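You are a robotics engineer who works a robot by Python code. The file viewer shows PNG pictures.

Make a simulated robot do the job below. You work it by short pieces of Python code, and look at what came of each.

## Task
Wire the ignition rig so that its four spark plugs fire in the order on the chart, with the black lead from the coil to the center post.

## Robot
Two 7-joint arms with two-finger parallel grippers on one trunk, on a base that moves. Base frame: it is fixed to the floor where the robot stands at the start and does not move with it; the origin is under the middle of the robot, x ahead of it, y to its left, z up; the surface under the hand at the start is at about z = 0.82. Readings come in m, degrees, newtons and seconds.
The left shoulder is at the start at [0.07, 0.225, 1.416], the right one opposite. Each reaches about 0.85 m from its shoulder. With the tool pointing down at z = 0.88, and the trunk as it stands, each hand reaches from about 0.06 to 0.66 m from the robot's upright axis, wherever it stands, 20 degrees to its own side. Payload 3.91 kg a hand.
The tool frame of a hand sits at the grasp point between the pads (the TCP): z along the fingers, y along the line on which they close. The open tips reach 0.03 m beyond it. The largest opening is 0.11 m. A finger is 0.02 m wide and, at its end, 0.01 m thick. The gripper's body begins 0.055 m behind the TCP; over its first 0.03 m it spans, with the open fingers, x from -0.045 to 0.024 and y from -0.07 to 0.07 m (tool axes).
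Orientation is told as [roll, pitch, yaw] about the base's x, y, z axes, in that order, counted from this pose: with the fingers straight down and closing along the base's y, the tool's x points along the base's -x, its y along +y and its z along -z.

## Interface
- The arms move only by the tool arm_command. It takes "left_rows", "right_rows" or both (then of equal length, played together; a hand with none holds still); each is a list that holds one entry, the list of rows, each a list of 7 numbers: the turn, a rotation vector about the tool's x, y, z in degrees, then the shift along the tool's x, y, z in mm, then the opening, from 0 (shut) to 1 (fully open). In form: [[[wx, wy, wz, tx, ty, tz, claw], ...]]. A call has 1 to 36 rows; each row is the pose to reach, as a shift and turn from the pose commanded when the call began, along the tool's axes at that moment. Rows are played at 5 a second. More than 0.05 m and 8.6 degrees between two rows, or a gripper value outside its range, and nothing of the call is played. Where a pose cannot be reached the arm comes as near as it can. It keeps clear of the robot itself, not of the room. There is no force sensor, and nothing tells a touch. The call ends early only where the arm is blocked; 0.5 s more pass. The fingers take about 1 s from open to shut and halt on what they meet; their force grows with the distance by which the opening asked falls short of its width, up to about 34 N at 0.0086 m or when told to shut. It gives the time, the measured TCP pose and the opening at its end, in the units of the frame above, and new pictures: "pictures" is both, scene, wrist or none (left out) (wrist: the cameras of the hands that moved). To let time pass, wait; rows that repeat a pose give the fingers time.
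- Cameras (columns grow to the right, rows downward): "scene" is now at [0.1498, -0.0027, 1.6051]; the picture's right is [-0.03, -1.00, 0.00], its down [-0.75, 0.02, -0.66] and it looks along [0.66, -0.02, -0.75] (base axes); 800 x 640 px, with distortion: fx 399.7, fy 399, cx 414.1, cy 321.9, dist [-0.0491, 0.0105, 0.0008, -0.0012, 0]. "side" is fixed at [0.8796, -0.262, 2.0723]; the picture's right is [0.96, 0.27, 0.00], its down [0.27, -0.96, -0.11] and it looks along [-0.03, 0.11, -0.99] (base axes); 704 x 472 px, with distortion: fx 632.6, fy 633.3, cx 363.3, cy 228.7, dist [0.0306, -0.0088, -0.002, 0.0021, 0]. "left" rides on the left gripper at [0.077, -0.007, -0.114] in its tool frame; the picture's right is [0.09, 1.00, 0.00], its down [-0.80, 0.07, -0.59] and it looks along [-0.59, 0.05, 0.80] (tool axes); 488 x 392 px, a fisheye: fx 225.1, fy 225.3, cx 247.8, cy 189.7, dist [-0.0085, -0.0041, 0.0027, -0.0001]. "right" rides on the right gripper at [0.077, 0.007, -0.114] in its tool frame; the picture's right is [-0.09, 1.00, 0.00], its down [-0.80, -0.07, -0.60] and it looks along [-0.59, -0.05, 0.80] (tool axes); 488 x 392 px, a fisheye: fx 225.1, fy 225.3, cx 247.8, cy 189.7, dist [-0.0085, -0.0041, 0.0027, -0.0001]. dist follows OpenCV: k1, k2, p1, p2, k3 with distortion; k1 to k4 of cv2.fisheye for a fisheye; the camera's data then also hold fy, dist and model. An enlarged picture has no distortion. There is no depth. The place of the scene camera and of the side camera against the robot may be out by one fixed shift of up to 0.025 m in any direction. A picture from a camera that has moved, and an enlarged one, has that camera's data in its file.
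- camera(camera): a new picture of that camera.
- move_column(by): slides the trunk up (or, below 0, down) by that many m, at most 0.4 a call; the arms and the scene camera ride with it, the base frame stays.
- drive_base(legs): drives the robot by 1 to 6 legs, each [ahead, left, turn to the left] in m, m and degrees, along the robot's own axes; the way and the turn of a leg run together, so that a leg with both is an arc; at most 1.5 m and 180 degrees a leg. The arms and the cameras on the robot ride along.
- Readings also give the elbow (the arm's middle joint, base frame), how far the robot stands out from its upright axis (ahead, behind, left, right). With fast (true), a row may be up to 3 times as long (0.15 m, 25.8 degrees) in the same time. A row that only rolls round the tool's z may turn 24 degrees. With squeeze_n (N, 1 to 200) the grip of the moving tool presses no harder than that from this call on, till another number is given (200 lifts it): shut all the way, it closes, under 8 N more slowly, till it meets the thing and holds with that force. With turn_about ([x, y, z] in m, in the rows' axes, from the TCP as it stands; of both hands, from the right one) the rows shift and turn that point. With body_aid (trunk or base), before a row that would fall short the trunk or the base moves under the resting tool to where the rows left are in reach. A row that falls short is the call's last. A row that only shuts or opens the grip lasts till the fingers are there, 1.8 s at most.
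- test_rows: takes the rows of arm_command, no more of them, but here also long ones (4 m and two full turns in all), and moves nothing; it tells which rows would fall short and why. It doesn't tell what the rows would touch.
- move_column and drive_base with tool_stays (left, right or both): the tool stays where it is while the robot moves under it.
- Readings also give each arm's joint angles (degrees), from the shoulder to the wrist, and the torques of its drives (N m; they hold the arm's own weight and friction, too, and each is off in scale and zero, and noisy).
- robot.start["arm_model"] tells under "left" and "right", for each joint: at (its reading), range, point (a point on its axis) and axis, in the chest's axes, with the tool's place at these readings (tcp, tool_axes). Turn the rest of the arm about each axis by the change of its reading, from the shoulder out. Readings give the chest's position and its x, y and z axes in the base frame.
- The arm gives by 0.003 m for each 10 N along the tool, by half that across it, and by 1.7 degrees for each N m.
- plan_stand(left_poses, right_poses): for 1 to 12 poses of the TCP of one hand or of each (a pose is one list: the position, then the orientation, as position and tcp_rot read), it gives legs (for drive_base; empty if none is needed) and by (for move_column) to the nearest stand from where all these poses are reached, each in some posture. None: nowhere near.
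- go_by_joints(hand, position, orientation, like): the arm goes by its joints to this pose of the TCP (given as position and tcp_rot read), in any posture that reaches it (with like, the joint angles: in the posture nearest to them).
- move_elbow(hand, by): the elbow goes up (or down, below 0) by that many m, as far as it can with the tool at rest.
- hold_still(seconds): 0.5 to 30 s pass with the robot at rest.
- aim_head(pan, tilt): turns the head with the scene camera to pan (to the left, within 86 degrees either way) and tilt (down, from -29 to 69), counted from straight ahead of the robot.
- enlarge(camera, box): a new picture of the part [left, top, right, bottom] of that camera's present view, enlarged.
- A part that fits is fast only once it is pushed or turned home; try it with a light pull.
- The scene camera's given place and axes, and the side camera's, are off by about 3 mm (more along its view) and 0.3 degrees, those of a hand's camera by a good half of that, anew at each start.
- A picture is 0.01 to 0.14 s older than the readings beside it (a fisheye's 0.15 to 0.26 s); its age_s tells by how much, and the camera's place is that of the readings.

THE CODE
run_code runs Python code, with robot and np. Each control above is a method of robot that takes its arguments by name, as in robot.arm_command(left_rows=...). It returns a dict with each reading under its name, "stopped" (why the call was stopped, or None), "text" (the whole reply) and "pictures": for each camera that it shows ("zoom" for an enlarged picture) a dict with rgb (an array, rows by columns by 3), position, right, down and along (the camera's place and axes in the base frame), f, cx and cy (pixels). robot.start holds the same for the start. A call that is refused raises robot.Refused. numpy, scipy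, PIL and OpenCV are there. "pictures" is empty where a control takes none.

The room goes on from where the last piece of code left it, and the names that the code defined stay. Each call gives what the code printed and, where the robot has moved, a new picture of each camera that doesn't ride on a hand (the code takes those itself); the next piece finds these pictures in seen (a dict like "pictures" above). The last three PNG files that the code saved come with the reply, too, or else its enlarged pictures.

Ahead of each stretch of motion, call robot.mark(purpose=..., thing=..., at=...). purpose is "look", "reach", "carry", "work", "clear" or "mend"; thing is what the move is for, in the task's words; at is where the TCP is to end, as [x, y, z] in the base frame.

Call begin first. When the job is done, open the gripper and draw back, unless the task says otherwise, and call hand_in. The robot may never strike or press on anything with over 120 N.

Request:
begin()

```text
The code runs in /workdir/runs/start0.
time: 0.0
left_position: [0.4977, 0.2484, 0.9331]
left_tcp_rot: [0.1, 0.1, 0.0]
left_opening: 0.1099
left_joint angles: [8.6, 0.4, 3.3, 84.9, -1.0, -93.5, -2.3]
left_joint torques: [10.38, 0.37, 0.11, 7.89, 0.11, 0.04, -0.09]
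left_elbow: [0.1316, 0.2282, 1.1217]
right_position: [0.4553, -0.231, 0.9323]
right_tcp_rot: [0.1, 0.1, 0.1]
right_opening: 0.1099
right_joint angles: [0.4, 0.4, -0.4, 94.1, 5.6, -94.4, -5.2]
right_joint torques: [8.29, -0.14, 0.48, 8.15, 0.19, 0.11, 0.14]
right_elbow: [0.0943, -0.2276, 1.1176]
trunk travel left (down, up): [-0.911, 0.029]
robot x, y, heading: [-0.0008, 0.0018, 0.3]
stands out: [0.543, 0.265, 0.318, 0.302]
chest position: [0.0035, 0.0002, 1.4156]
chest axes: [[1.0, 0.0, -0.0032], [0.0, 1.0, -0.0001], [0.0032, 0.0001, 1.0]]
head pan, tilt: [-1.6, 48.8]
at 0 s; pictures: scene, side
```

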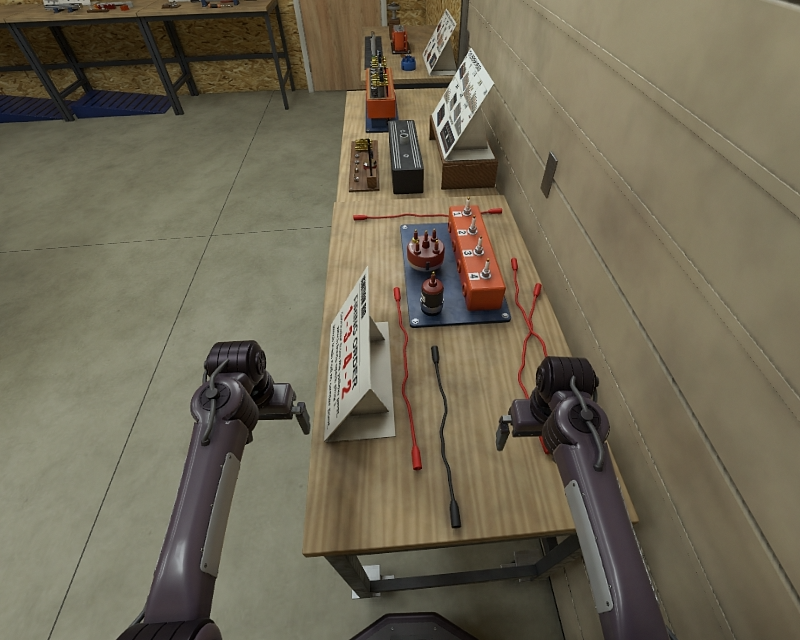

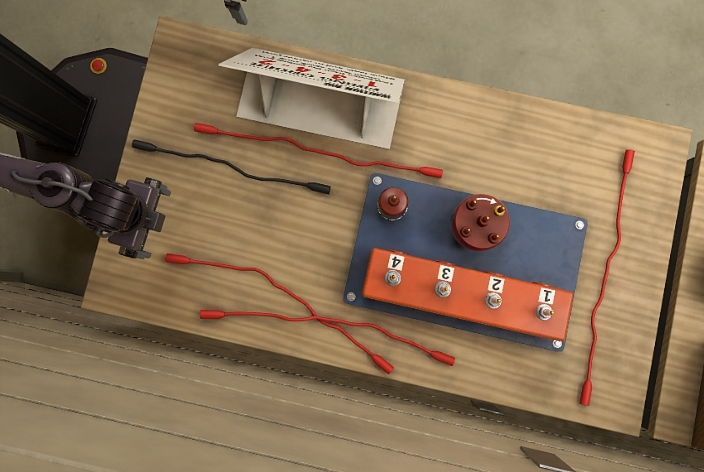

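```python
from PIL import Image
print(robot.start.keys())
print(robot.start["arm_model"])
def save(p,name):
    Image.fromarray(p['rgb']).save(name)
r=robot.enlarge(camera='scene',box=[300,250,420,460]); save(r['pictures']['zoom'],'a.png'); print({k:v for k,v in r['pictures']['zoom'].items() if k!='rgb'}, r['pictures']['zoom']['rgb'].shape)
r=robot.enlarge(camera='side',box=[210,35,420,160]); save(r['pictures']['zoom'],'b.png')
r=robot.enlarge(camera='side',box=[340,160,600,360]); save(r['pictures']['zoom'],'c.png')
print(r['text'])
```

```text
dict_keys(['stopped', 'text', 'time', 'left_position', 'left_tcp_rot', 'left_opening', 'left_joint angles', 'left_joint torques', 'left_elbow', 'right_position', 'right_tcp_rot', 'right_opening', 'right_joint angles', 'right_joint torques', 'right_elbow', 'trunk travel left (down, up)', 'robot x, y, heading', 'stands out', 'chest position', 'chest axes', 'head pan, tilt', 'pictures', 'arm_model'])
{'left': {'at': [8.62, 0.43, 3.27, 84.94, -0.97, -93.45, -2.34], 'range': [[-66.0, 170.0], [-23.0, 147.0], [-147.0, 147.0], [2.0, 144.0], [-84.0, 84.0], [-115.0, 115.0], [-172.0, 172.0]], 'point': [[0.0654, 0.1549, 0.0004], [0.0654, 0.2249, 0.0004], [0.0792, 0.2256, -0.0885], [0.1311, 0.2283, -0.293], [0.4163, 0.2448, -0.2942], [0.4911, 0.2478, -0.2893], [0.4914, 0.2478, -0.3443]], 'axis': [[0.0, -1.0, -0.0001], [0.9882, 0.0, 0.1531], [-0.1531, -0.0076, 0.9882], [0.0576, -0.9983, 0.0013], [-0.0655, -0.0025, 0.9978], [0.0408, -0.9992, 0.0002], [-0.0054, -0.0001, 1.0]], 'slides': [False, False, False, False, False, False, False], 'tcp': [0.4921, 0.2479, -0.4793], 'tool_axes': [[-1.0, 0.0, -0.0054], [0.0, 1.0, 0.0001], [0.0054, 0.0001, -1.0]]}, 'right': {'at': [0.45, 0.43, -0.38, 94.11, 5.57, -94.44, -5.18], 'range': [[-66.0, 170.0], [-23.0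, 147.0], [-147.0, 147.0], [2.0, 144.0], [-84.0, 84.0], [-115.0, 115.0], [-172.0, 172.0]], 'point': [[0.0654, -0.1551, 0.0004], [0.0654, -0.2251, 0.0004], [0.0664, -0.2257, -0.0896], [0.0887, -0.2272, -0.2994], [0.3744, -0.2253, -0.2958], [0.4488, -0.2321, -0.2895], [0.4491, -0.2321, -0.3445]], 'axis': [[0.0, -1.0, -0.0001], [-0.9999, 0.0, -0.011], [0.011, -0.0074, -0.9999], [0.0065, -1.0, 0.0075], [0.0826, -0.007, -0.9966], [-0.0903, -0.9959, -0.0005], [0.0055, 0.0, -1.0]], 'slides': [False, False, False, False, False, False, False], 'tcp': [0.4499, -0.232, -0.4795], 'tool_axes': [[-1.0, 0.0, -0.0055], [0.0, 1.0, 0.0], [0.0055, 0.0, -1.0]]}}
{'position': array([ 0.1498, -0.0027,  1.6051]), 'right': array([-2.860e-02, -9.996e-01,  1.000e-04]), 'down': array([-0.7537,  0.0215, -0.6569]), 'along': array([ 0.6566, -0.0189, -0.754 ]), 'f': 1207.1, 'cx': 564.5, 'cy': 218.8, 'age_s': 0.014} (640, 800, 3)
2.37 times; it has an f, cx and cy of its own
at 0 s; pictures: a.png, b.png, c.png
```

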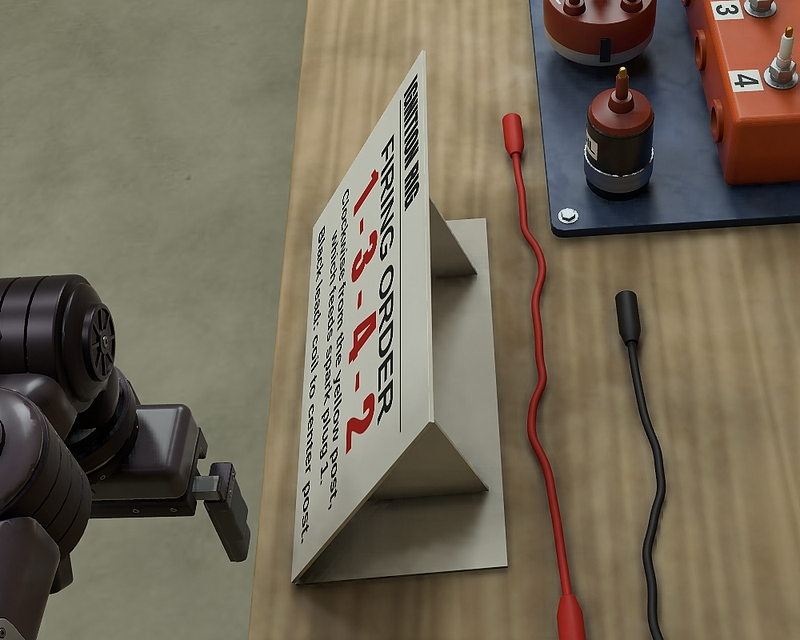

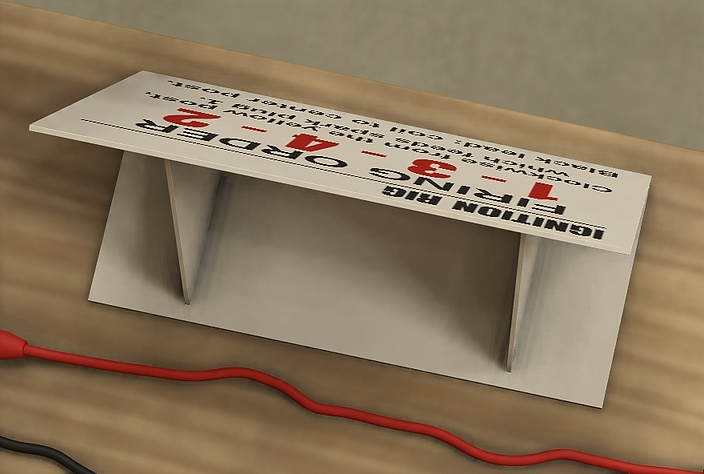

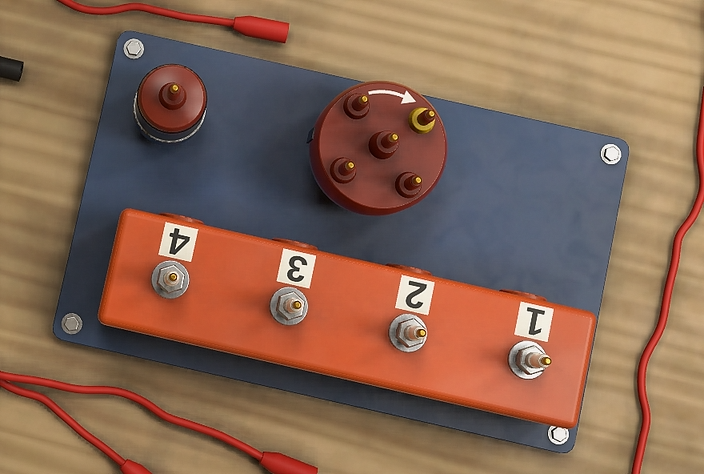

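```python
import cv2
Z={}
def zoom(cam,box,name):
    r=robot.enlarge(camera=cam,box=box); p=r['pictures']['zoom']; Z[name]=p; save(p,name+'.png'); return p
for k,p in robot.start['pictures'].items(): print(k,{a:b for a,b in p.items() if a!='rgb'})
zoom('scene',[390,190,520,330],'sc_rig')
zoom('scene',[395,220,460,320],'sc_dist')
zoom('side',[440,180,530,260],'sd_dist')
for k,p in Z.items(): print(k,{a:b for a,b in p.items() if a!='rgb'})
```

```text
scene {'position': array([ 0.1498, -0.0027,  1.6051]), 'right': array([-2.860e-02, -9.996e-01,  1.000e-04]), 'down': array([-0.7537,  0.0215, -0.6569]), 'along': array([ 0.6566, -0.0189, -0.754 ]), 'f': 399.7, 'cx': 414.1, 'cy': 321.9, 'fy': 399.0, 'dist': array([-0.0491,  0.0105,  0.0008, -0.0012,  0.    ]), 'model': 'radial', 'age_s': 0.014}
right {'position': array([ 0.3792, -0.2248,  1.0469]), 'right': array([0.0878, 0.9961, 0.0014]), 'down': array([ 0.8011, -0.0714,  0.5942]), 'along': array([ 0.5921, -0.051 , -0.8043]), 'f': 225.1, 'cx': 247.8, 'cy': 189.7, 'fy': 225.3, 'dist': array([-0.0085, -0.0041,  0.0027, -0.0001]), 'model': 'fisheye', 'age_s': 0.202}
left {'position': array([0.4217, 0.2414, 1.0461]), 'right': array([-8.740e-02,  9.962e-01, -4.000e-04]), 'down': array([0.8019, 0.0705, 0.5932]), 'along': array([ 0.591 ,  0.0516, -0.805 ]), 'f': 225.1, 'cx': 247.8, 'cy': 189.7, 'fy': 225.3, 'dist': array([-0.0085, -0.0041,  0.0027, -0.0001]), 'model': 'fisheye', 'age_s': 0.196}
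side {'position': array([ 0.8796, -0.262 ,  2.0723]), 'right': array([0.9625, 0.2714, 0.    ]), 'down': array([ 0.2696, -0.9562, -0.1141]), 'along': array([-0.031 ,  0.1098, -0.9935]), 'f': 632.6, 'cx': 363.3, 'cy': 228.7, 'fy': 633.3, 'dist': array([ 0.0306, -0.0088, -0.002 ,  0.0021,  0.    ]), 'model': 'radial', 'age_s': 0.034}
sc_rig {'position': array([ 0.1498, -0.0027,  1.6051]), 'right': array([-2.860e-02, -9.996e-01,  1.000e-04]), 'down': array([-0.7537,  0.0215, -0.6569]), 'along': array([ 0.6566, -0.0189, -0.754 ]), 'f': 1806.2, 'cx': 212.8, 'cy': 603.1, 'age_s': 0.014}
sc_dist {'position': array([ 0.1498, -0.0027,  1.6051]), 'right': array([-2.860e-02, -9.996e-01,  1.000e-04]), 'down': array([-0.7537,  0.0215, -0.6569]), 'along': array([ 0.6566, -0.0189, -0.754 ]), 'f': 2542.5, 'cx': 313.7, 'cy': 652.1, 'age_s': 0.014}
sd_dist {'position': array([ 0.8796, -0.262 ,  2.0723]), 'right': array([0.9625, 0.2714, 0.    ]), 'down': array([ 0.2696, -0.9562, -0.1141]), 'along': array([-0.031 ,  0.1098, -0.9935]), 'f': 3753.2, 'cx': -367.8, 'cy': 287.9, 'age_s': 0.034}
at 0 s; pictures: sc_rig.png, sc_dist.png, sd_dist.png
```

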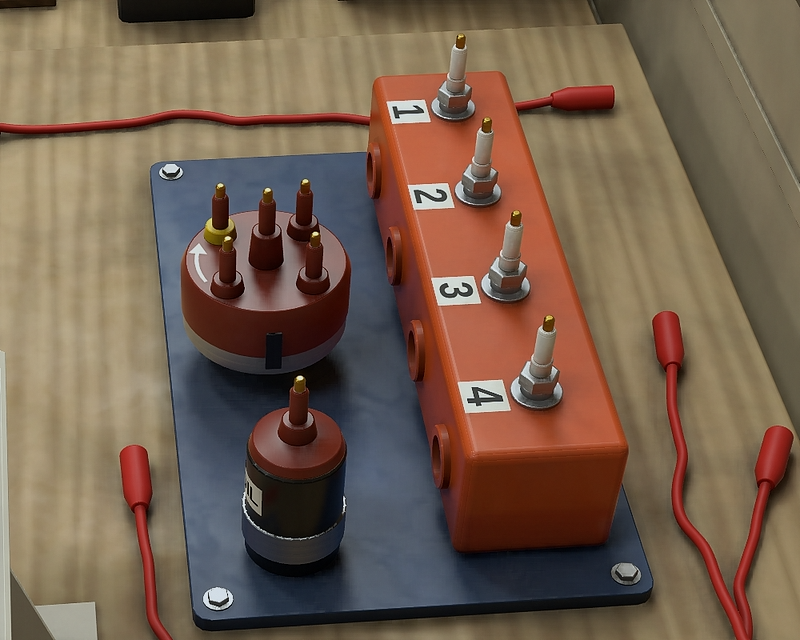

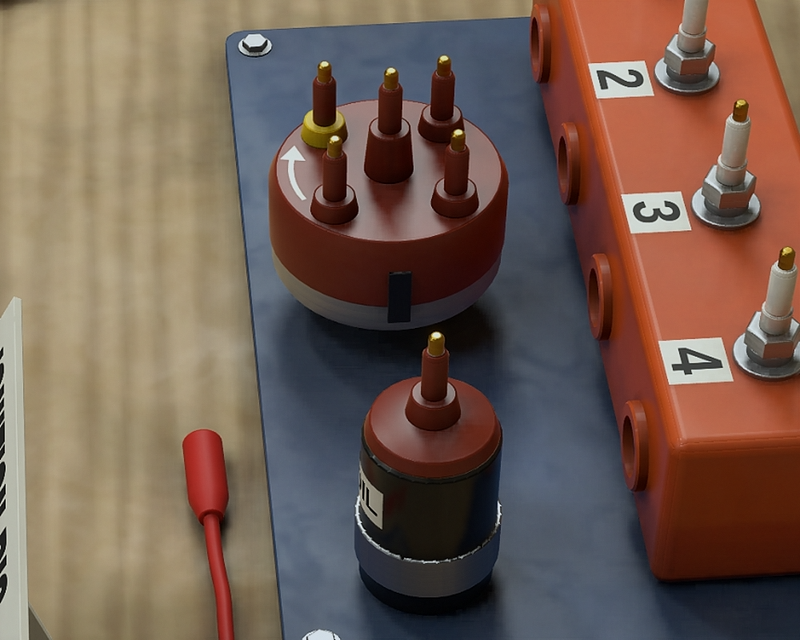

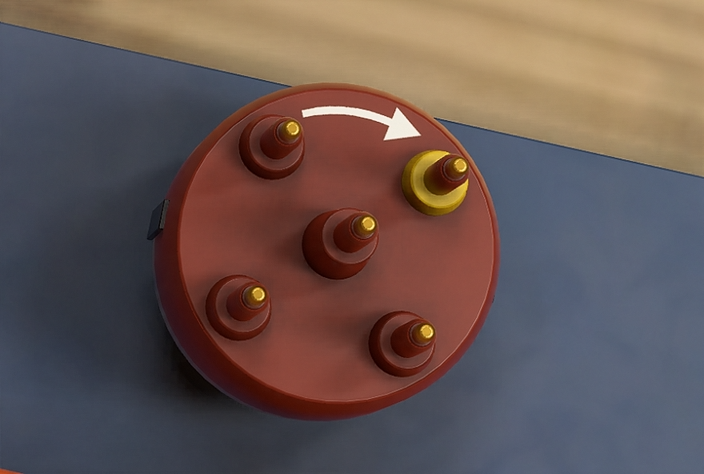

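```python
def ray(p,u,v):
    if 'dist' in p and p.get('model')=='fisheye':
        K=np.array([[p['f'],0,p['cx']],[0,p['fy'],p['cy']],[0,0,1]])
        xy=cv2.fisheye.undistortPoints(np.array([[[u,v]]],float),K,np.array(p['dist'],float))[0,0]
    elif 'dist' in p:
        K=np.array([[p['f'],0,p['cx']],[0,p['fy'],p['cy']],[0,0,1]])
        xy=cv2.undistortPointsIter(np.array([[[u,v]]],float),K,np.array(p['dist'],float),None,None,(3,50,1e-9))[0,0] if hasattr(cv2,'undistortPointsIter') else cv2.undistortPoints(np.array([[[u,v]]],float),K,np.array(p['dist'],float))[0,0]
    else:
        xy=np.array([(u-p['cx'])/p['f'],(v-p['cy'])/p['f']])
    d=xy[0]*np.array(p['right'])+xy[1]*np.array(p['down'])+np.array(p['along'])
    return np.array(p['position'],float),d/np.linalg.norm(d)
def proj(p,X):
    X=np.atleast_2d(np.array(X,float))-p['position']
    C=np.stack([X@p['right'],X@p['down'],X@p['along']],1)
    if 'dist' in p:
        K=np.array([[p['f'],0,p['cx']],[0,p['fy'],p['cy']],[0,0,1]])
        if p.get('model')=='fisheye':
            return cv2.fisheye.projectPoints(C[None],np.zeros(3),np.zeros(3),K,np.array(p['dist'],float))[0].reshape(-1,2)
        return cv2.projectPoints(C,np.zeros(3),np.zeros(3),K,np.array(p['dist'],float))[0].reshape(-1,2)
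    return np.stack([C[:,0]/C[:,2]*p['f']+p['cx'],C[:,1]/C[:,2]*p['f']+p['cy']],1)
def tri(rays):
    A=np.zeros((3,3));b=np.zeros(3)
    for o,d in rays:
        M=np.eye(3)-np.outer(d,d);A+=M;b+=M@o
    X=np.linalg.solve(A,b)
    return X,[float(np.linalg.norm(np.cross(X-o,d))) for o,d in rays]
def onz(p,u,v,z):
    o,d=ray(p,u,v); return o+d*(z-o[2])/d[2]
np.set_printoptions(precision=4,suppress=True,linewidth=160)
S0=robot.start['pictures']
zoom('side',[360,240,580,340],'sd_plugs')
zoom('side',[90,160,210,280],'sd_rg')
zoom('scene',[480,370,570,470],'sc_rg')
```

```text
at 0 s; pictures: sd_plugs.png, sd_rg.png, sc_rg.png
```

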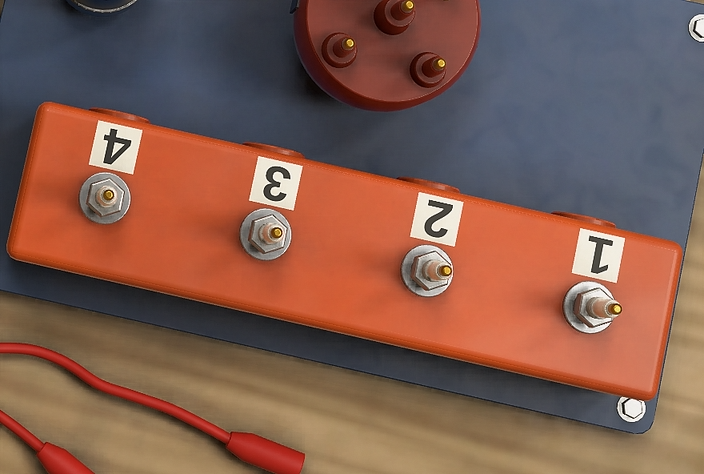

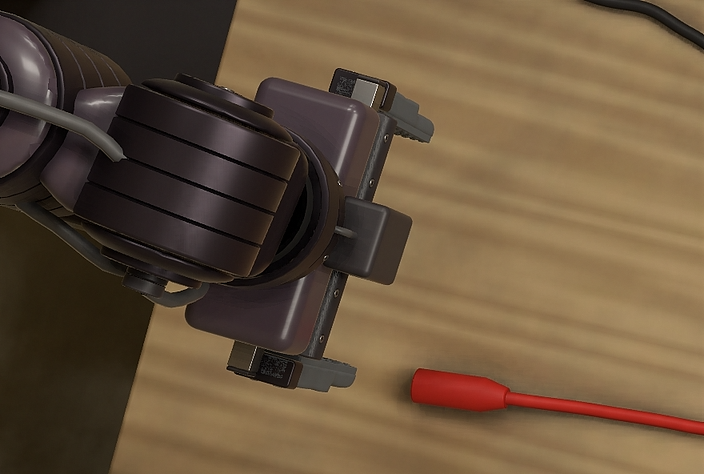

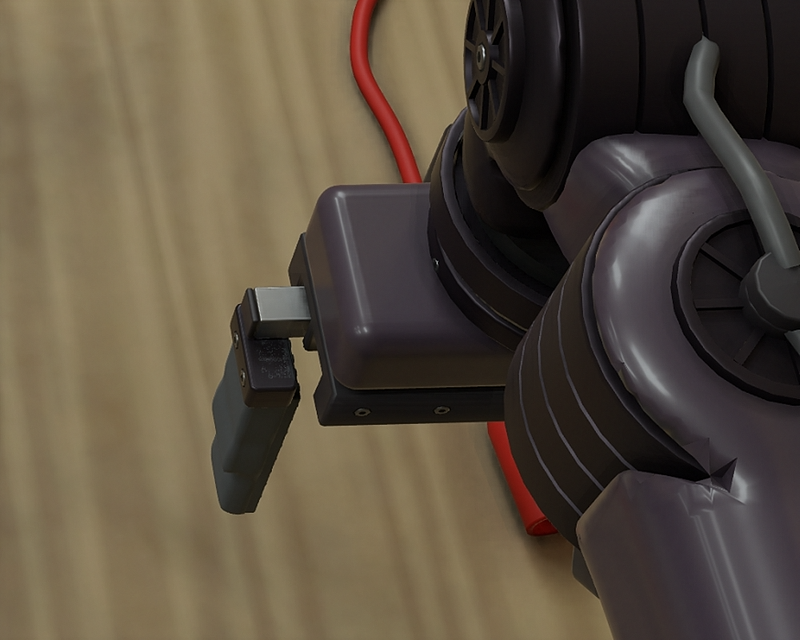

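```python
Image.fromarray(np.hstack([S0['left']['rgb'],S0['right']['rgb']])).resize((1952,784),Image.LANCZOS).save('hands.png')
zoom('scene',[240,360,330,450],'sc_lg')
zoom('side',[365,155,475,235],'sd_coil')
```

```text
at 0 s; pictures: hands.png, sc_lg.png, sd_coil.png
```

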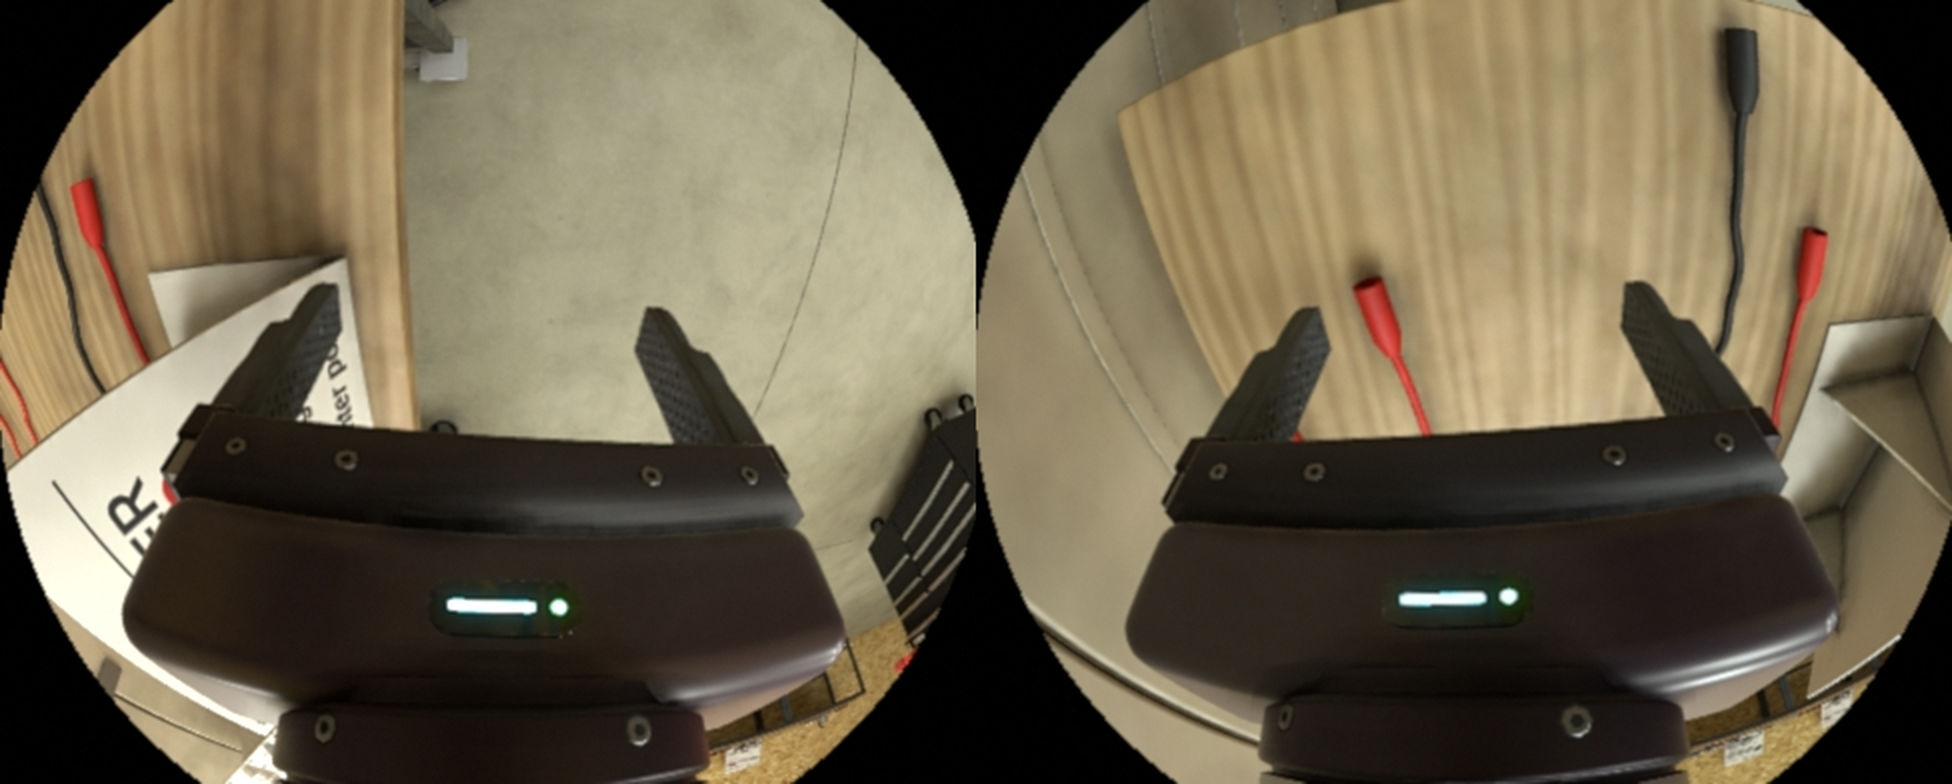

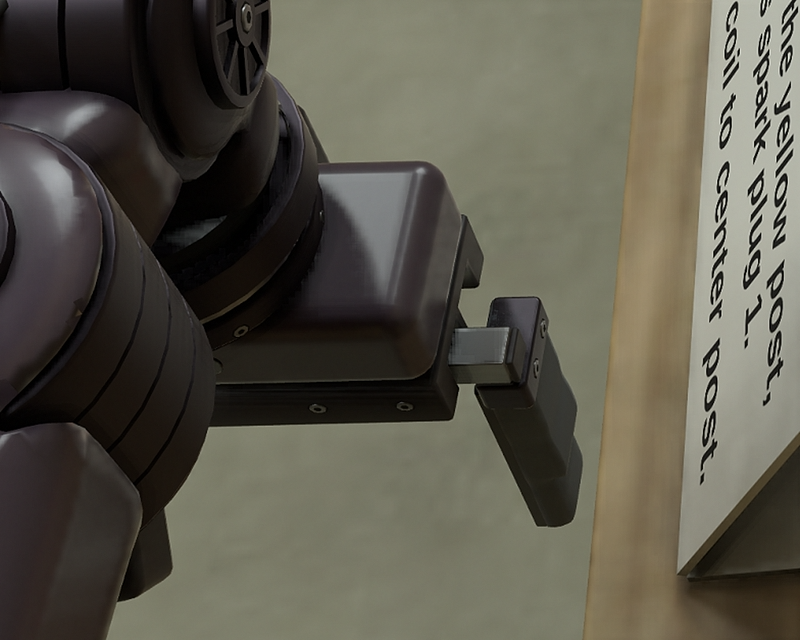

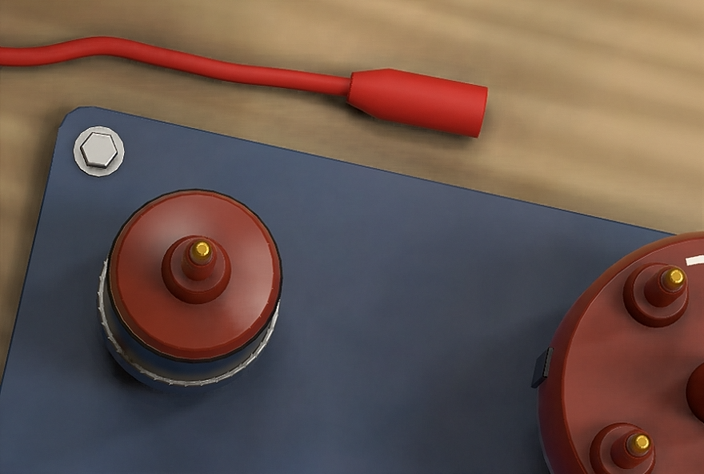

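```python
def gold(p,u,v,r=12):
    im=p['rgb'].astype(float); u=int(u);v=int(v)
    sub=im[v-r:v+r+1,u-r:u+r+1]
    m=(sub[...,0]>120)&(sub[...,1]>0.62*sub[...,0])&(sub[...,2]<0.62*sub[...,1])
    ys,xs=np.nonzero(m); return xs.mean()+u-r,ys.mean()+v-r
obs={
'Y':[('sc_dist',324,66),('sd_dist',459,166)],
'A':[('sc_dist',444,60),('sd_dist',425,332)],
'B':[('sc_dist',458,134),('sd_dist',257,295)],
'D':[('sc_dist',335,140),('sd_dist',291,129)],
'C':[('sc_dist',391,73),('sd_dist',367,224)],
'K':[('sc_dist',436,337),('sd_coil',202,249)],
'1':[('sc_rig',461,38),('sd_plugs',617,309)],
'2':[('sc_rig',487,121),('sd_plugs',447,270)],
'3':[('sc_rig',516,214),('sd_plugs',277,232)],
'4':[('sc_rig',549,320),('sd_plugs',108,194)],
'bolt_nl':[('sc_rig',218,597),('sd_coil',99,150)],
'boot':[('sc_dist',203,436),('sd_coil',484,112)],
}
P0={}
for k,o in obs.items():
    X,e=tri([ray(Z[n],u,v) for n,u,v in o]);P0[k]=X;print(k,X,np.round(e,4))
for nm,(a,b) in {'nl':((304,553),(159,17)),'nr':((637,521),(81,308)),'fl':((333,203),(692,129)),'fr':((504,195),(640,437))}.items():
    print(nm,tri([ray(S0['scene'],*a),ray(S0['side'],*b)]))
# chart
Z['chart_sc']=robot.enlarge(camera='scene',box=[300,250,420,460])['pictures']['zoom']
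Z['chart_sd']=robot.enlarge(camera='side',box=[210,35,420,160])['pictures']['zoom']
for nm,(a,b) in {'top near':((432,421),(30,127)),'top far':((424,51),(630,252)),'bot near':((293,581),(141,71)),'bot far':((314,227),(651,175)),'base near':((507,567),(89,300)),'base far':((485,219),(603,407))}.items():
    print(nm,tri([ray(Z['chart_sc'],*a),ray(Z['chart_sd'],*b)]))
# right gripper's left finger tip
print('finger',tri([ray(Z['sc_rg'],238,510),ray(Z['sd_rg'],430,132)]))
print(robot.start['right_position'],robot.start['left_position'])
from scipy.spatial.transform import Rotation as Rot
R0=np.array([[-1,0,0],[0,1,0],[0,0,-1.]])
def rpy2R(r): return Rot.from_euler('xyz',r,degrees=True).as_matrix()@R0
def R2rpy(R): return Rot.from_matrix(R@R0.T).as_euler('xyz',degrees=True)
def draw(p,pts,name,col=(0,255,0),im=None):
    im=p['rgb'].copy() if im is None else im
    for u,v in proj(p,pts): cv2.circle(im,(int(round(u)),int(round(v))),2,col,-1)
    Image.fromarray(im).save(name); return im
def fpts(pos,R,op):
    return [np.array(pos)+R@np.array([x,s*(op/2+y),0.03]) for s in(1,-1) for x in (-.01,.01) for y in (0,.01)]
st=robot.start
draw(Z['sc_rg'],fpts(st['right_position'],rpy2R(st['right_tcp_rot']),.11),'a.png')
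draw(Z['sd_rg'],fpts(st['right_position'],rpy2R(st['right_tcp_rot']),.11),'b.png')
draw(Z['sc_lg'],fpts(st['left_position'],rpy2R(st['left_tcp_rot']),.11),'c.png');
```

```text
Y [ 1.0777 -0.0324  0.9322] [0.0015 0.0015]
A [ 1.0802 -0.0851  0.9325] [0.0018 0.0018]
B [ 1.028  -0.0879  0.9321] [0.0017 0.0017]
D [ 1.0251 -0.0354  0.9324] [0.0016 0.0016]
C [ 1.0528 -0.0602  0.9461] [0.0017 0.0017]
K [ 0.8827 -0.0692  0.9473] [0.0018 0.0018]
1 [ 1.2014 -0.1933  0.9566] [0.0023 0.0023]
2 [ 1.1072 -0.1981  0.9567] [0.0025 0.0025]
3 [ 1.0128 -0.2031  0.9566] [0.0023 0.0023]
4 [ 0.9185 -0.2083  0.9555] [0.0025 0.0025]
bolt_nl [ 0.8404 -0.0237  0.8182] [0.0019 0.0019]
boot [0.9629 0.0245 0.8194] [0.0016 0.0016]
nl (array([0.3061, 0.1912, 0.7972]), [0.00026110110655777293, 0.0002611011065579022])
nr (array([ 0.3395, -0.4298,  0.7979]), [0.00304813589536573, 0.0030481358953657026])
fl (array([1.4269, 0.2542, 0.8047]), [0.00020964325872703006, 0.00020964325872697997])
fr (array([ 1.4592, -0.3698,  0.8086]), [0.003771894134368226, 0.0037718941343682344])
top near (array([0.5237, 0.0645, 1.0001]), [0.0011232914078359636, 0.0011232914078360768])
top far (array([0.8443, 0.0839, 1.0036]), [0.000863227793079439, 0.0008632277930796136])
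bot near (array([0.5158, 0.1761, 0.8089]), [0.000988765740046451, 0.0009887657400464618])
bot far (array([0.8374, 0.1959, 0.8124]), [0.0013429068721284812, 0.001342906872128485])
base near (array([0.5254, 0.0288, 0.8021]), [0.0018558832987363456, 0.0018558832987362833])
base far (array([0.8475, 0.0487, 0.8067]), [0.0017737769562726562, 0.0017737769562727026])
finger (array([ 0.4621, -0.1705,  0.8668]), [0.0066189342487200506, 0.006618934248720094])
[0.4553, -0.231, 0.9323] [0.4977, 0.2484, 0.9331]
at 0 s; pictures: a.png, b.png, c.png
```

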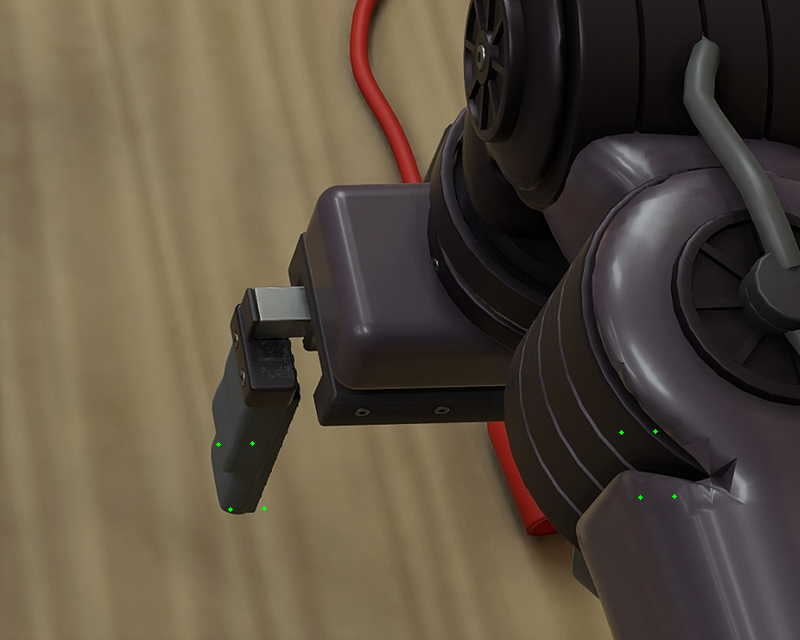

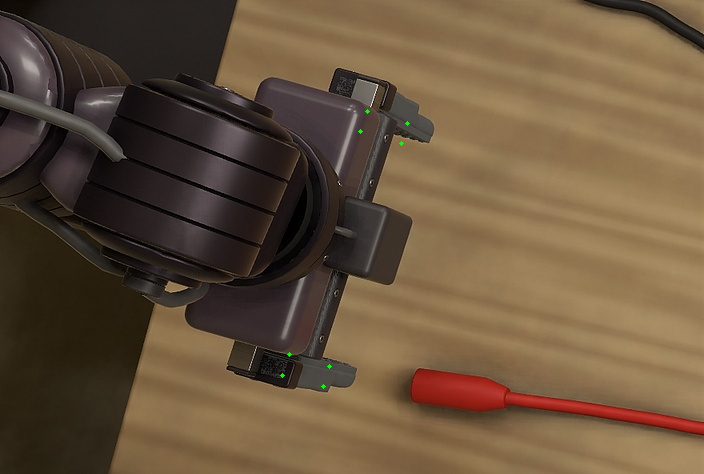

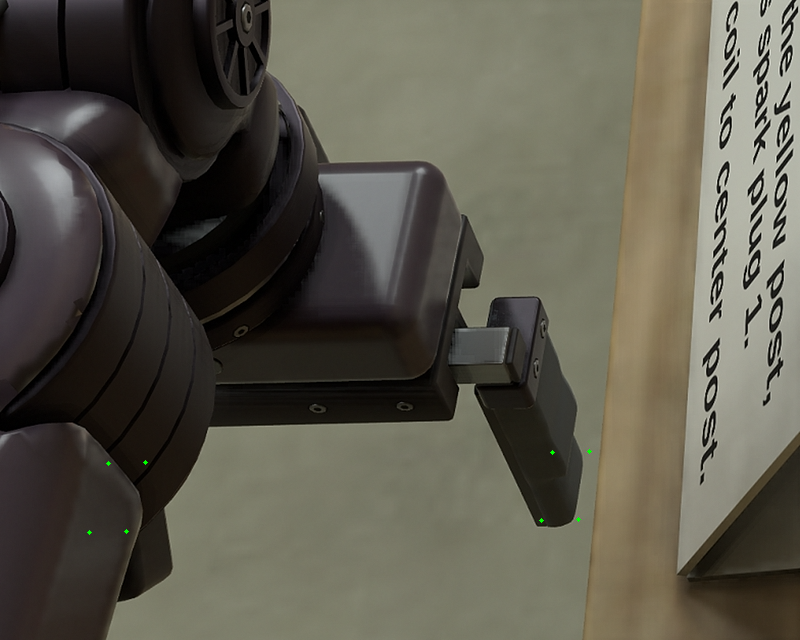

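```python
zoom('side',[150,235,470,400],'sd_cross')
zoom('side',[120,105,250,190],'sd_near')
zoom('scene',[400,430,480,540],'sc_near')
```

```text
at 0 s; pictures: sd_cross.png, sd_near.png, sc_near.png
```

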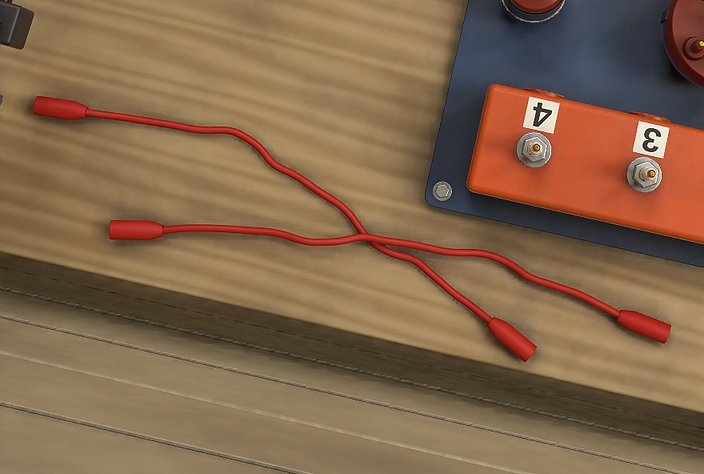

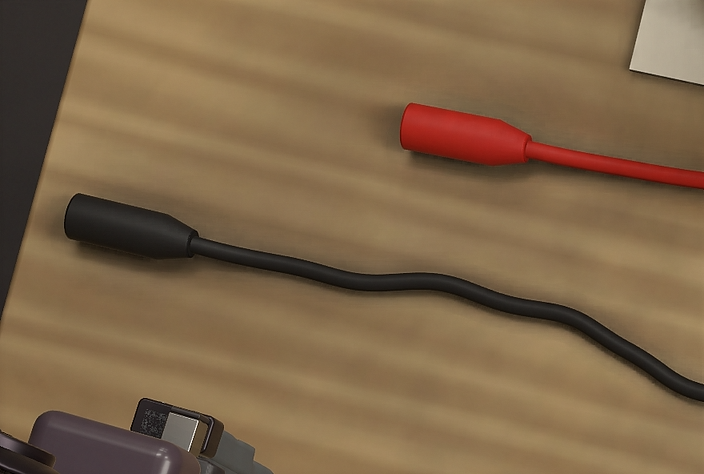

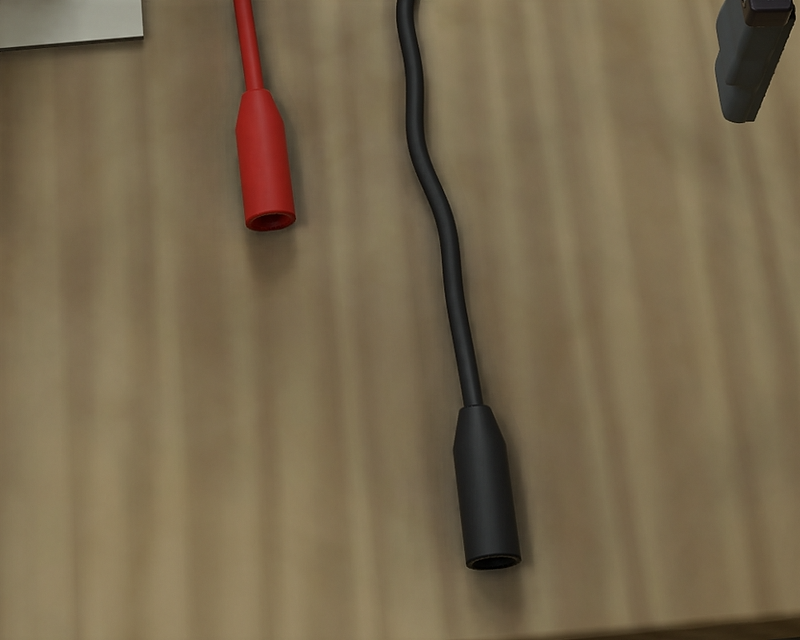

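```python
zoom('right',[340,0,488,190],'r_near')
zoom('right',[50,30,240,230],'r_near2')
zoom('left',[10,70,200,220],'l_near')
```

```text
at 0 s; pictures: r_near.png, r_near2.png, l_near.png
```

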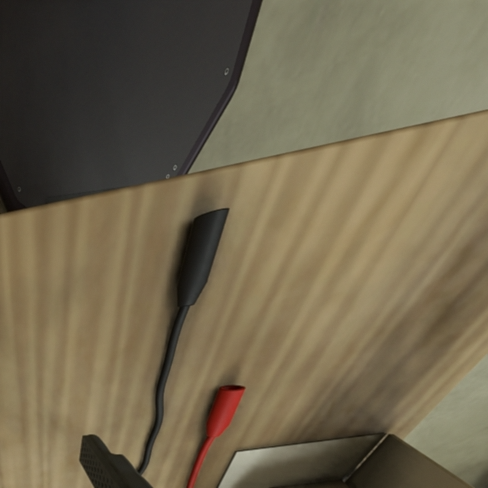

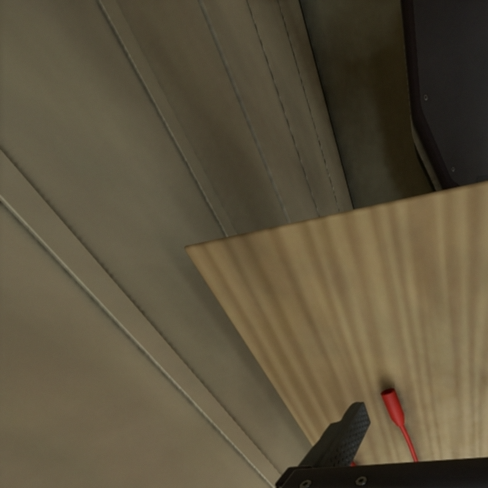

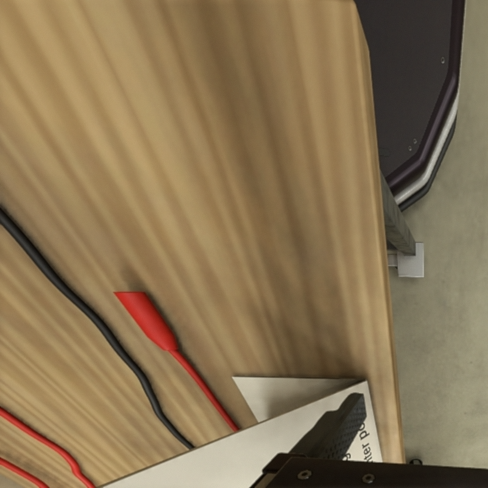

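```python
zoom('side',[0,0,200,170],'sd_base')
zoom('scene',[290,500,660,640],'sc_base')
zoom('scene',[490,240,580,400],'sc_cross')
```

```text
at 0 s; pictures: sd_base.png, sc_base.png, sc_cross.png
```

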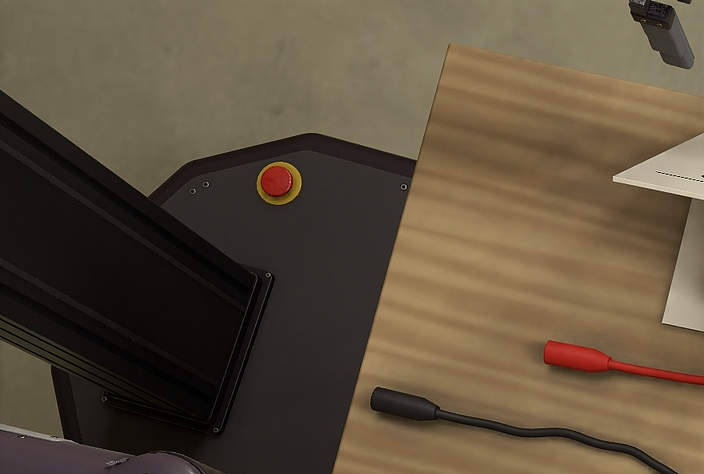

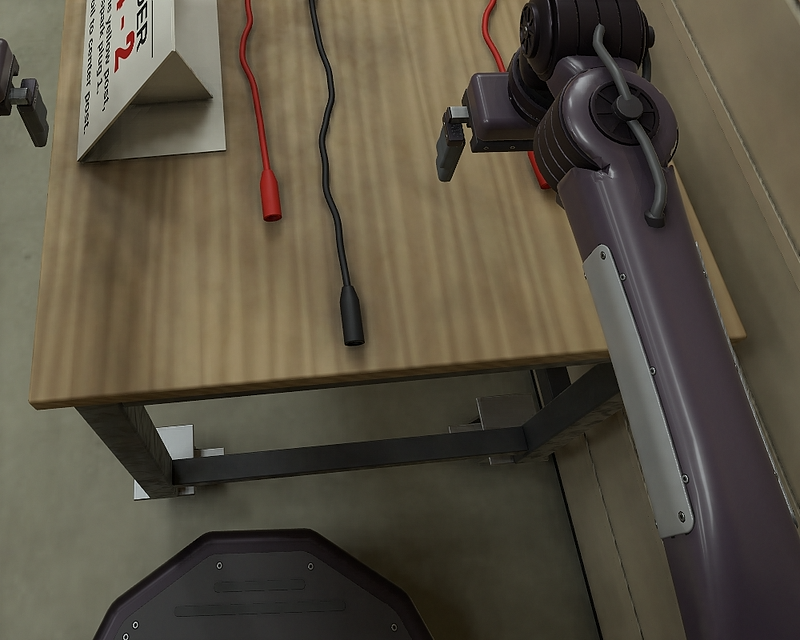

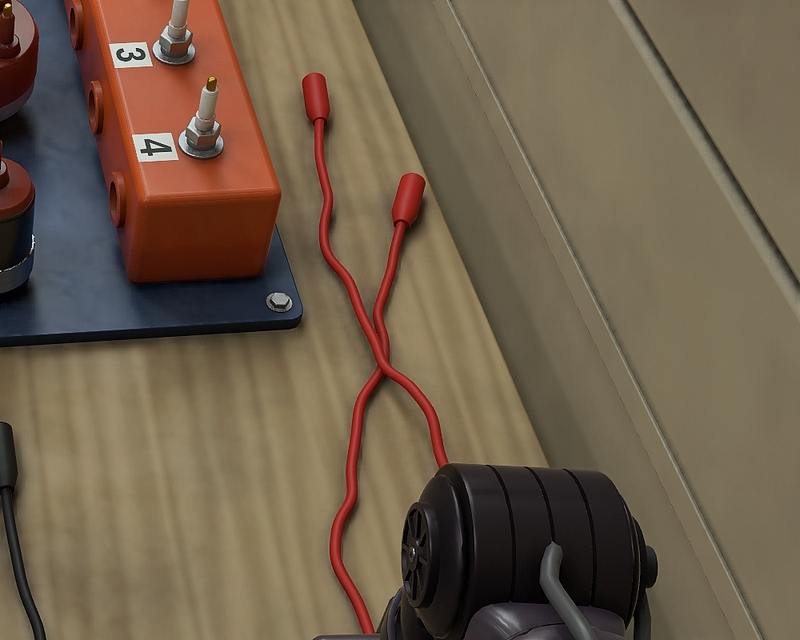

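```python
from scipy.optimize import least_squares
Z['scene']=S0['scene'];Z['side']=S0['side'];Z['left']=S0['left'];Z['right']=S0['right']
def camof(n):
    if n in('scene','side','left','right'): return n
    if n.startswith('sc_') or n=='chart_sc': return 'scene'
    if n.startswith('sd_') or n=='chart_sd': return 'side'
    return 'left' if n.startswith('l_') else 'right'
OB=dict(obs); del OB['boot']
OB.update({
'bk_j':[('sd_near',195,244),('sc_near',474,410),('r_near',186,304)],
'bk_r':[('sd_near',72,216),('sc_near',494,562),('r_near',212,213)],
'r1_j':[('sd_near',529,149),('sc_near',256,94),('r_near',212,436),('l_near',172,348)],
'r1_r':[('sd_near',408,127),('sc_near',271,221),('r_near',231,388),('l_near',129,292)],
'r2_r':[('sd_rg',415,386),('r_near2',387,392),('sc_rg',543,526)],
'r2_j':[('sd_rg',508,399),('r_near2',401,425)],
'nl':[('sc_base',29,402),('sd_base',450,43)],
'nr':[('sc_base',747,337),('r_near2',186,246),('side',81,308)],
'cb':[('sc_near',143,37),('sd_near',630,70),('r_near',236,451),('l_near',233,377)],
'ct':[('chart_sc',432,421),('chart_sd',30,127)],
'ctf':[('chart_sc',424,51),('chart_sd',630,252)],
'cbf':[('chart_sc',485,219),('chart_sd',603,407)],
'r3f_j':[('sc_cross',320,121),('sd_cross',619,316)],
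'r2f_j':[('sc_cross',402,223),('sd_cross',492,322)],
'bolt_nr':[('sc_cross',279,299),('sd_cross',442,191)],
})
def adj(p,dp,dr):
    q=dict(p);Rr=Rot.from_rotvec(dr).as_matrix()
    q['position']=np.array(p['position'])+dp
    for k in('right','down','along'): q[k]=Rr@np.array(p[k])
    return q
names=list(OB); cams=['scene','side','left','right']
X0=np.array([tri([ray(Z[n],u,v) for n,u,v in OB[k]])[0] for k in names])
def unpack(x):
    sh=x[:3];C={c:(x[3+6*i:6+6*i]+(sh if i<2 else 0),x[6+6*i:9+6*i]) for i,c in enumerate(cams)}
    return sh,C,x[27:].reshape(-1,3)
def res(x):
    sh,C,X=unpack(x);r=list(sh/0.02)
    for i,c in enumerate(cams):
        s=1 if i<2 else .55
        r+=list(x[3+6*i:6+6*i]/(0.0025*s))+list(x[6+6*i:9+6*i]/np.radians(0.22*s))
    for k,Xk in zip(names,X):
        for n,u,v in OB[k]:
            q=adj(Z[n],*C[camof(n)]);r+=list((proj(q,Xk)[0]-[u,v])/(1.5 if n not in cams else 1))
    i=names.index
    # level things
    for grp in(['Y','A','B','D'],['1','2','3','4'],['bk_j','bk_r','r1_j','r1_r','r2_r','r2_j','r3f_j','r2f_j'],['nl','nr'],['cb','cbf'],['ct','ctf'],['bolt_nl','bolt_nr']):
        z=X[[i(g) for g in grp],2]; r+=list((z-z.mean())/0.0007)
    return np.array(r)
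sol=least_squares(res,np.r_[np.zeros(27),X0.ravel()],loss='soft_l1',x_scale=0.001)
sh,C,X=unpack(sol.x);print('shift',sh,'cost',sol.cost)
for c in cams: print(c,C[c][0],np.degrees(C[c][1]))
P={k:v for k,v in zip(names,X)}
for k in names: print(k,P[k],[np.round(proj(adj(Z[n],*C[camof(n)]),P[k])[0]-[u,v],1).tolist() for n,u,v in OB[k]])
```

```text
shift [-0.0009 -0.0043  0.0066] cost 12.535156165741983
scene [ 0.0013 -0.0045  0.0059] [0.1017 0.0436 0.0253]
side [-0.0032 -0.0042  0.0074] [-0.0159  0.3128 -0.0296]
left [ 0.0001  0.0006 -0.0006] [0.0359 0.0002 0.0083]
right [-0.0001 -0.0006  0.0006] [-0.0257  0.0033  0.0103]
Y [ 1.0677 -0.0366  0.9446] [[0.6, 0.0], [0.1, -0.4]]
A [ 1.0704 -0.0888  0.9447] [[0.3, 0.1], [0.1, -0.2]]
B [ 1.0184 -0.0916  0.9446] [[0.5, 0.0], [0.1, -0.3]]
D [ 1.0156 -0.0395  0.9448] [[0.2, 0.3], [0.2, -0.1]]
C [ 1.0431 -0.064   0.9583] [[0.1, 0.0], [0.0, -0.0]]
K [ 0.874  -0.0729  0.9605] [[-0.0, -0.0], [-0.0, 0.0]]
1 [ 1.1911 -0.1962  0.9679] [[-0.3, -0.4], [-0.3, 0.2]]
2 [ 1.0976 -0.2009  0.968 ] [[-0.6, -0.1], [-0.2, 0.5]]
3 [ 1.0038 -0.2059  0.9681] [[-0.3, 0.3], [0.0, 0.3]]
4 [ 0.9097 -0.2109  0.968 ] [[-0.4, -0.2], [-0.3, 0.3]]
bolt_nl [ 0.8312 -0.0279  0.8344] [[-0.1, -0.4], [-0.2, 0.0]]
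bk_j [ 0.3829 -0.0858  0.8291] [[-2.5, -0.0], [-0.6, -0.4], [-0.4, 1.5]]
bk_r [ 0.3369 -0.0879  0.8297] [[0.8, 0.3], [-0.2, 0.4], [-0.4, -0.4]]
r1_j [ 0.493  -0.0175  0.8292] [[-0.3, 0.4], [-0.3, -0.2], [0.5, -0.8], [-0.3, 1.2]]
r1_r [ 0.447  -0.0216  0.8293] [[-0.1, 0.1], [0.3, -0.3], [0.6, -0.1], [0.6, -0.5]]
r2_r [ 0.4705 -0.2877  0.8292] [[1.1, -4.2], [1.7, -1.3], [3.4, -0.3]]
r2_j [ 0.5176 -0.2834  0.8293] [[0.2, -0.2], [-0.6, -0.2]]
nl [0.3022 0.187  0.8184] [[0.0, 0.7], [0.7, 0.2]]
nr [ 0.3348 -0.4305  0.8182] [[-1.8, 0.2], [-1.2, 0.6], [-0.4, 0.1]]
cb [0.5187 0.0233 0.823 ] [[0.1, -0.0], [-0.0, -0.1], [0.0, 0.7], [0.3, -0.8]]
ct [0.5175 0.0591 1.0168] [[-0.1, -0.0], [-0.1, 0.1]]
ctf [0.8358 0.0786 1.0168] [[0.3, 0.1], [0.1, -0.2]]
cbf [0.8382 0.0438 0.823 ] [[-0.2, -0.1], [-0.1, 0.1]]
r3f_j [ 1.0242 -0.3279  0.8294] [[-0.3, 0.5], [0.2, 0.5]]
r2f_j [ 0.9174 -0.3639  0.8294] [[-0.9, 0.1], [-0.4, 1.1]]
bolt_nr [ 0.8441 -0.2644  0.8346] [[-0.1, 0.4], [0.3, 0.2]]
at 0 s; pictures: none, as the robot has not moved
```

```python
A={n:adj(Z[n],*C[camof(n)]) for n in Z}
zoom('side',[560,130,700,420],'sd_r4'); zoom('side',[280,140,460,220],'sd_far'); 
for n in('sd_r4','sd_far'): A[n]=adj(Z[n],*C['side'])
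zb=0.8293
for nm,n,pts in [('R3','sd_cross',[(110,229),(163,230),(619,316),(668,333)]),('R2','sd_cross',[(35,104),(88,112),(492,322),(530,354)]),('R1far','sd_coil',[(350,87),(484,112)])]:
    print(nm,[onz(A[n],u,v,zb) for u,v in pts])
print('boot dia',np.linalg.norm(onz(A['sd_coil'],488,87,zb)-onz(A['sd_coil'],479,137,zb)))
print('cyl len',np.linalg.norm(onz(A['sd_coil'],488,87,zb)-onz(A['sd_coil'],388,69,zb)))
print('cable dia',np.linalg.norm(onz(A['sd_coil'],300,72,zb)-onz(A['sd_coil'],298,91,zb)))
# heights along posts
def height(p,u,v,xy):
    o,d=ray(p,u,v); t=((np.array(xy)-o[:2])@d[:2])/(d[:2]@d[:2]); return (o+t*d)[2]
q=A['sc_dist']
print('D: gold bottom, shoulder, cap',[height(q,334,v,P['D'][:2]) for v in(152,197,210)])
print('C:',[height(q,390,v,P['C'][:2]) for v in(87,128,168)])
print('K:',[height(q,435,v,P['K'][:2]) for v in(352,392,413)])
print('4:',[height(q,u,v,P['4'][:2]) for u,v in((785,272),(775,324),(770,352))])
print('post dia',22/2542*1.05, 'gold',14/2542*1.05)
print('block top corners',[tri([ray(A['sc_rig'],*a),ray(A['sd_plugs'],*b)]) for a,b in[((462,452),(42,103)),((626,446),(8,253)),((377,79),(683,243)),((503,73),(655,398))]])
# base outline at guessed heights
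print('e-stop etc',[onz(A['sd_base'],u,v,0.25) for u,v in[(312,134),(190,160),(55,368),(255,272),(217,418)]])
print('base front',[onz(A['sc_base'],u,v,0.25) for u,v in[(205,532),(312,529),(112,600),(410,597)]])
print('wall foot',[onz(A['sc_base'],u,v,0.0) for u,v in[(553,457),(598,638)]],[onz(A['r_near2'],u,v,0.0) for u,v in[(299,2),(352,205)]])
print('table feet',[onz(A['sc_base'],u,v,0.0) for u,v in[(135,500),(194,495),(193,425),(478,398)]])
```

```text
R3 [array([ 0.5682, -0.3768,  0.8293]), array([ 0.6139, -0.3648,  0.8293]), array([ 1.0239, -0.3275,  0.8293]), array([ 1.0693, -0.33  ,  0.8293])]
R2 [array([ 0.4697, -0.2886,  0.8293]), array([ 0.5178, -0.2826,  0.8293]), array([ 0.9175, -0.3629,  0.8293]), array([ 0.9571, -0.3805,  0.8293])]
R1far [array([0.9072, 0.0169, 0.8293]), array([0.9531, 0.0208, 0.8293])]
boot dia 0.017540013205013635
cyl len 0.03440119951407835
cable dia 0.0066023673376024335
D: gold bottom, shoulder, cap [np.float64(0.9386357388468378), np.float64(0.9145929782152834), np.float64(0.9074954831703828)]
C: [np.float64(0.9510639575417484), np.float64(0.929540184734438), np.float64(0.9079114922062218)]
K: [np.float64(0.9528456389384268), np.float64(0.932039132562254), np.float64(0.9208454253224033)]
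4: [np.float64(0.9586888003691217), np.float64(0.9316814813478338), np.float64(0.916705806483451)]
post dia 0.00908733280881196 gold 0.005782848151062156
block top corners [(array([ 0.8618, -0.1657,  0.9148]), [0.0024485977455093906, 0.002448597745509371]), (array([ 0.8657, -0.2553,  0.9136]), [0.00048323219159982693, 0.000483232191599808]), (array([ 1.2341, -0.1477,  0.911 ]), [0.0017696240363700463, 0.001769624036369955]), (array([ 1.2398, -0.2361,  0.9101]), [0.0010451262608731872, 0.0010451262608730727])]
e-stop etc [array([-0.0693,  0.2534,  0.25  ]), array([-0.1868,  0.1904,  0.25  ]), array([-0.2511, -0.0656,  0.25  ]), array([-0.0797,  0.0914,  0.25  ]), array([-0.0677, -0.0705,  0.25  ])]
base front [array([0.2544, 0.0712, 0.25  ]), array([ 0.2536, -0.0697,  0.25  ]), array([0.1888, 0.1871, 0.25  ]), array([ 0.1811, -0.1888,  0.25  ])]
wall foot [array([ 0.3558, -0.4808, -0.    ]), array([ 0.133 , -0.4895,  0.    ])] [array([-0.2154, -0.5141,  0.    ]), array([ 0.1282, -0.4963,  0.    ])]
table feet [array([0.3174, 0.1976, 0.    ]), array([0.3213, 0.1041, 0.    ]), array([0.4177, 0.1084, 0.    ]), array([ 0.4435, -0.375 ,  0.    ])]
at 0 s; pictures: sd_r4.png, sd_far.png
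```

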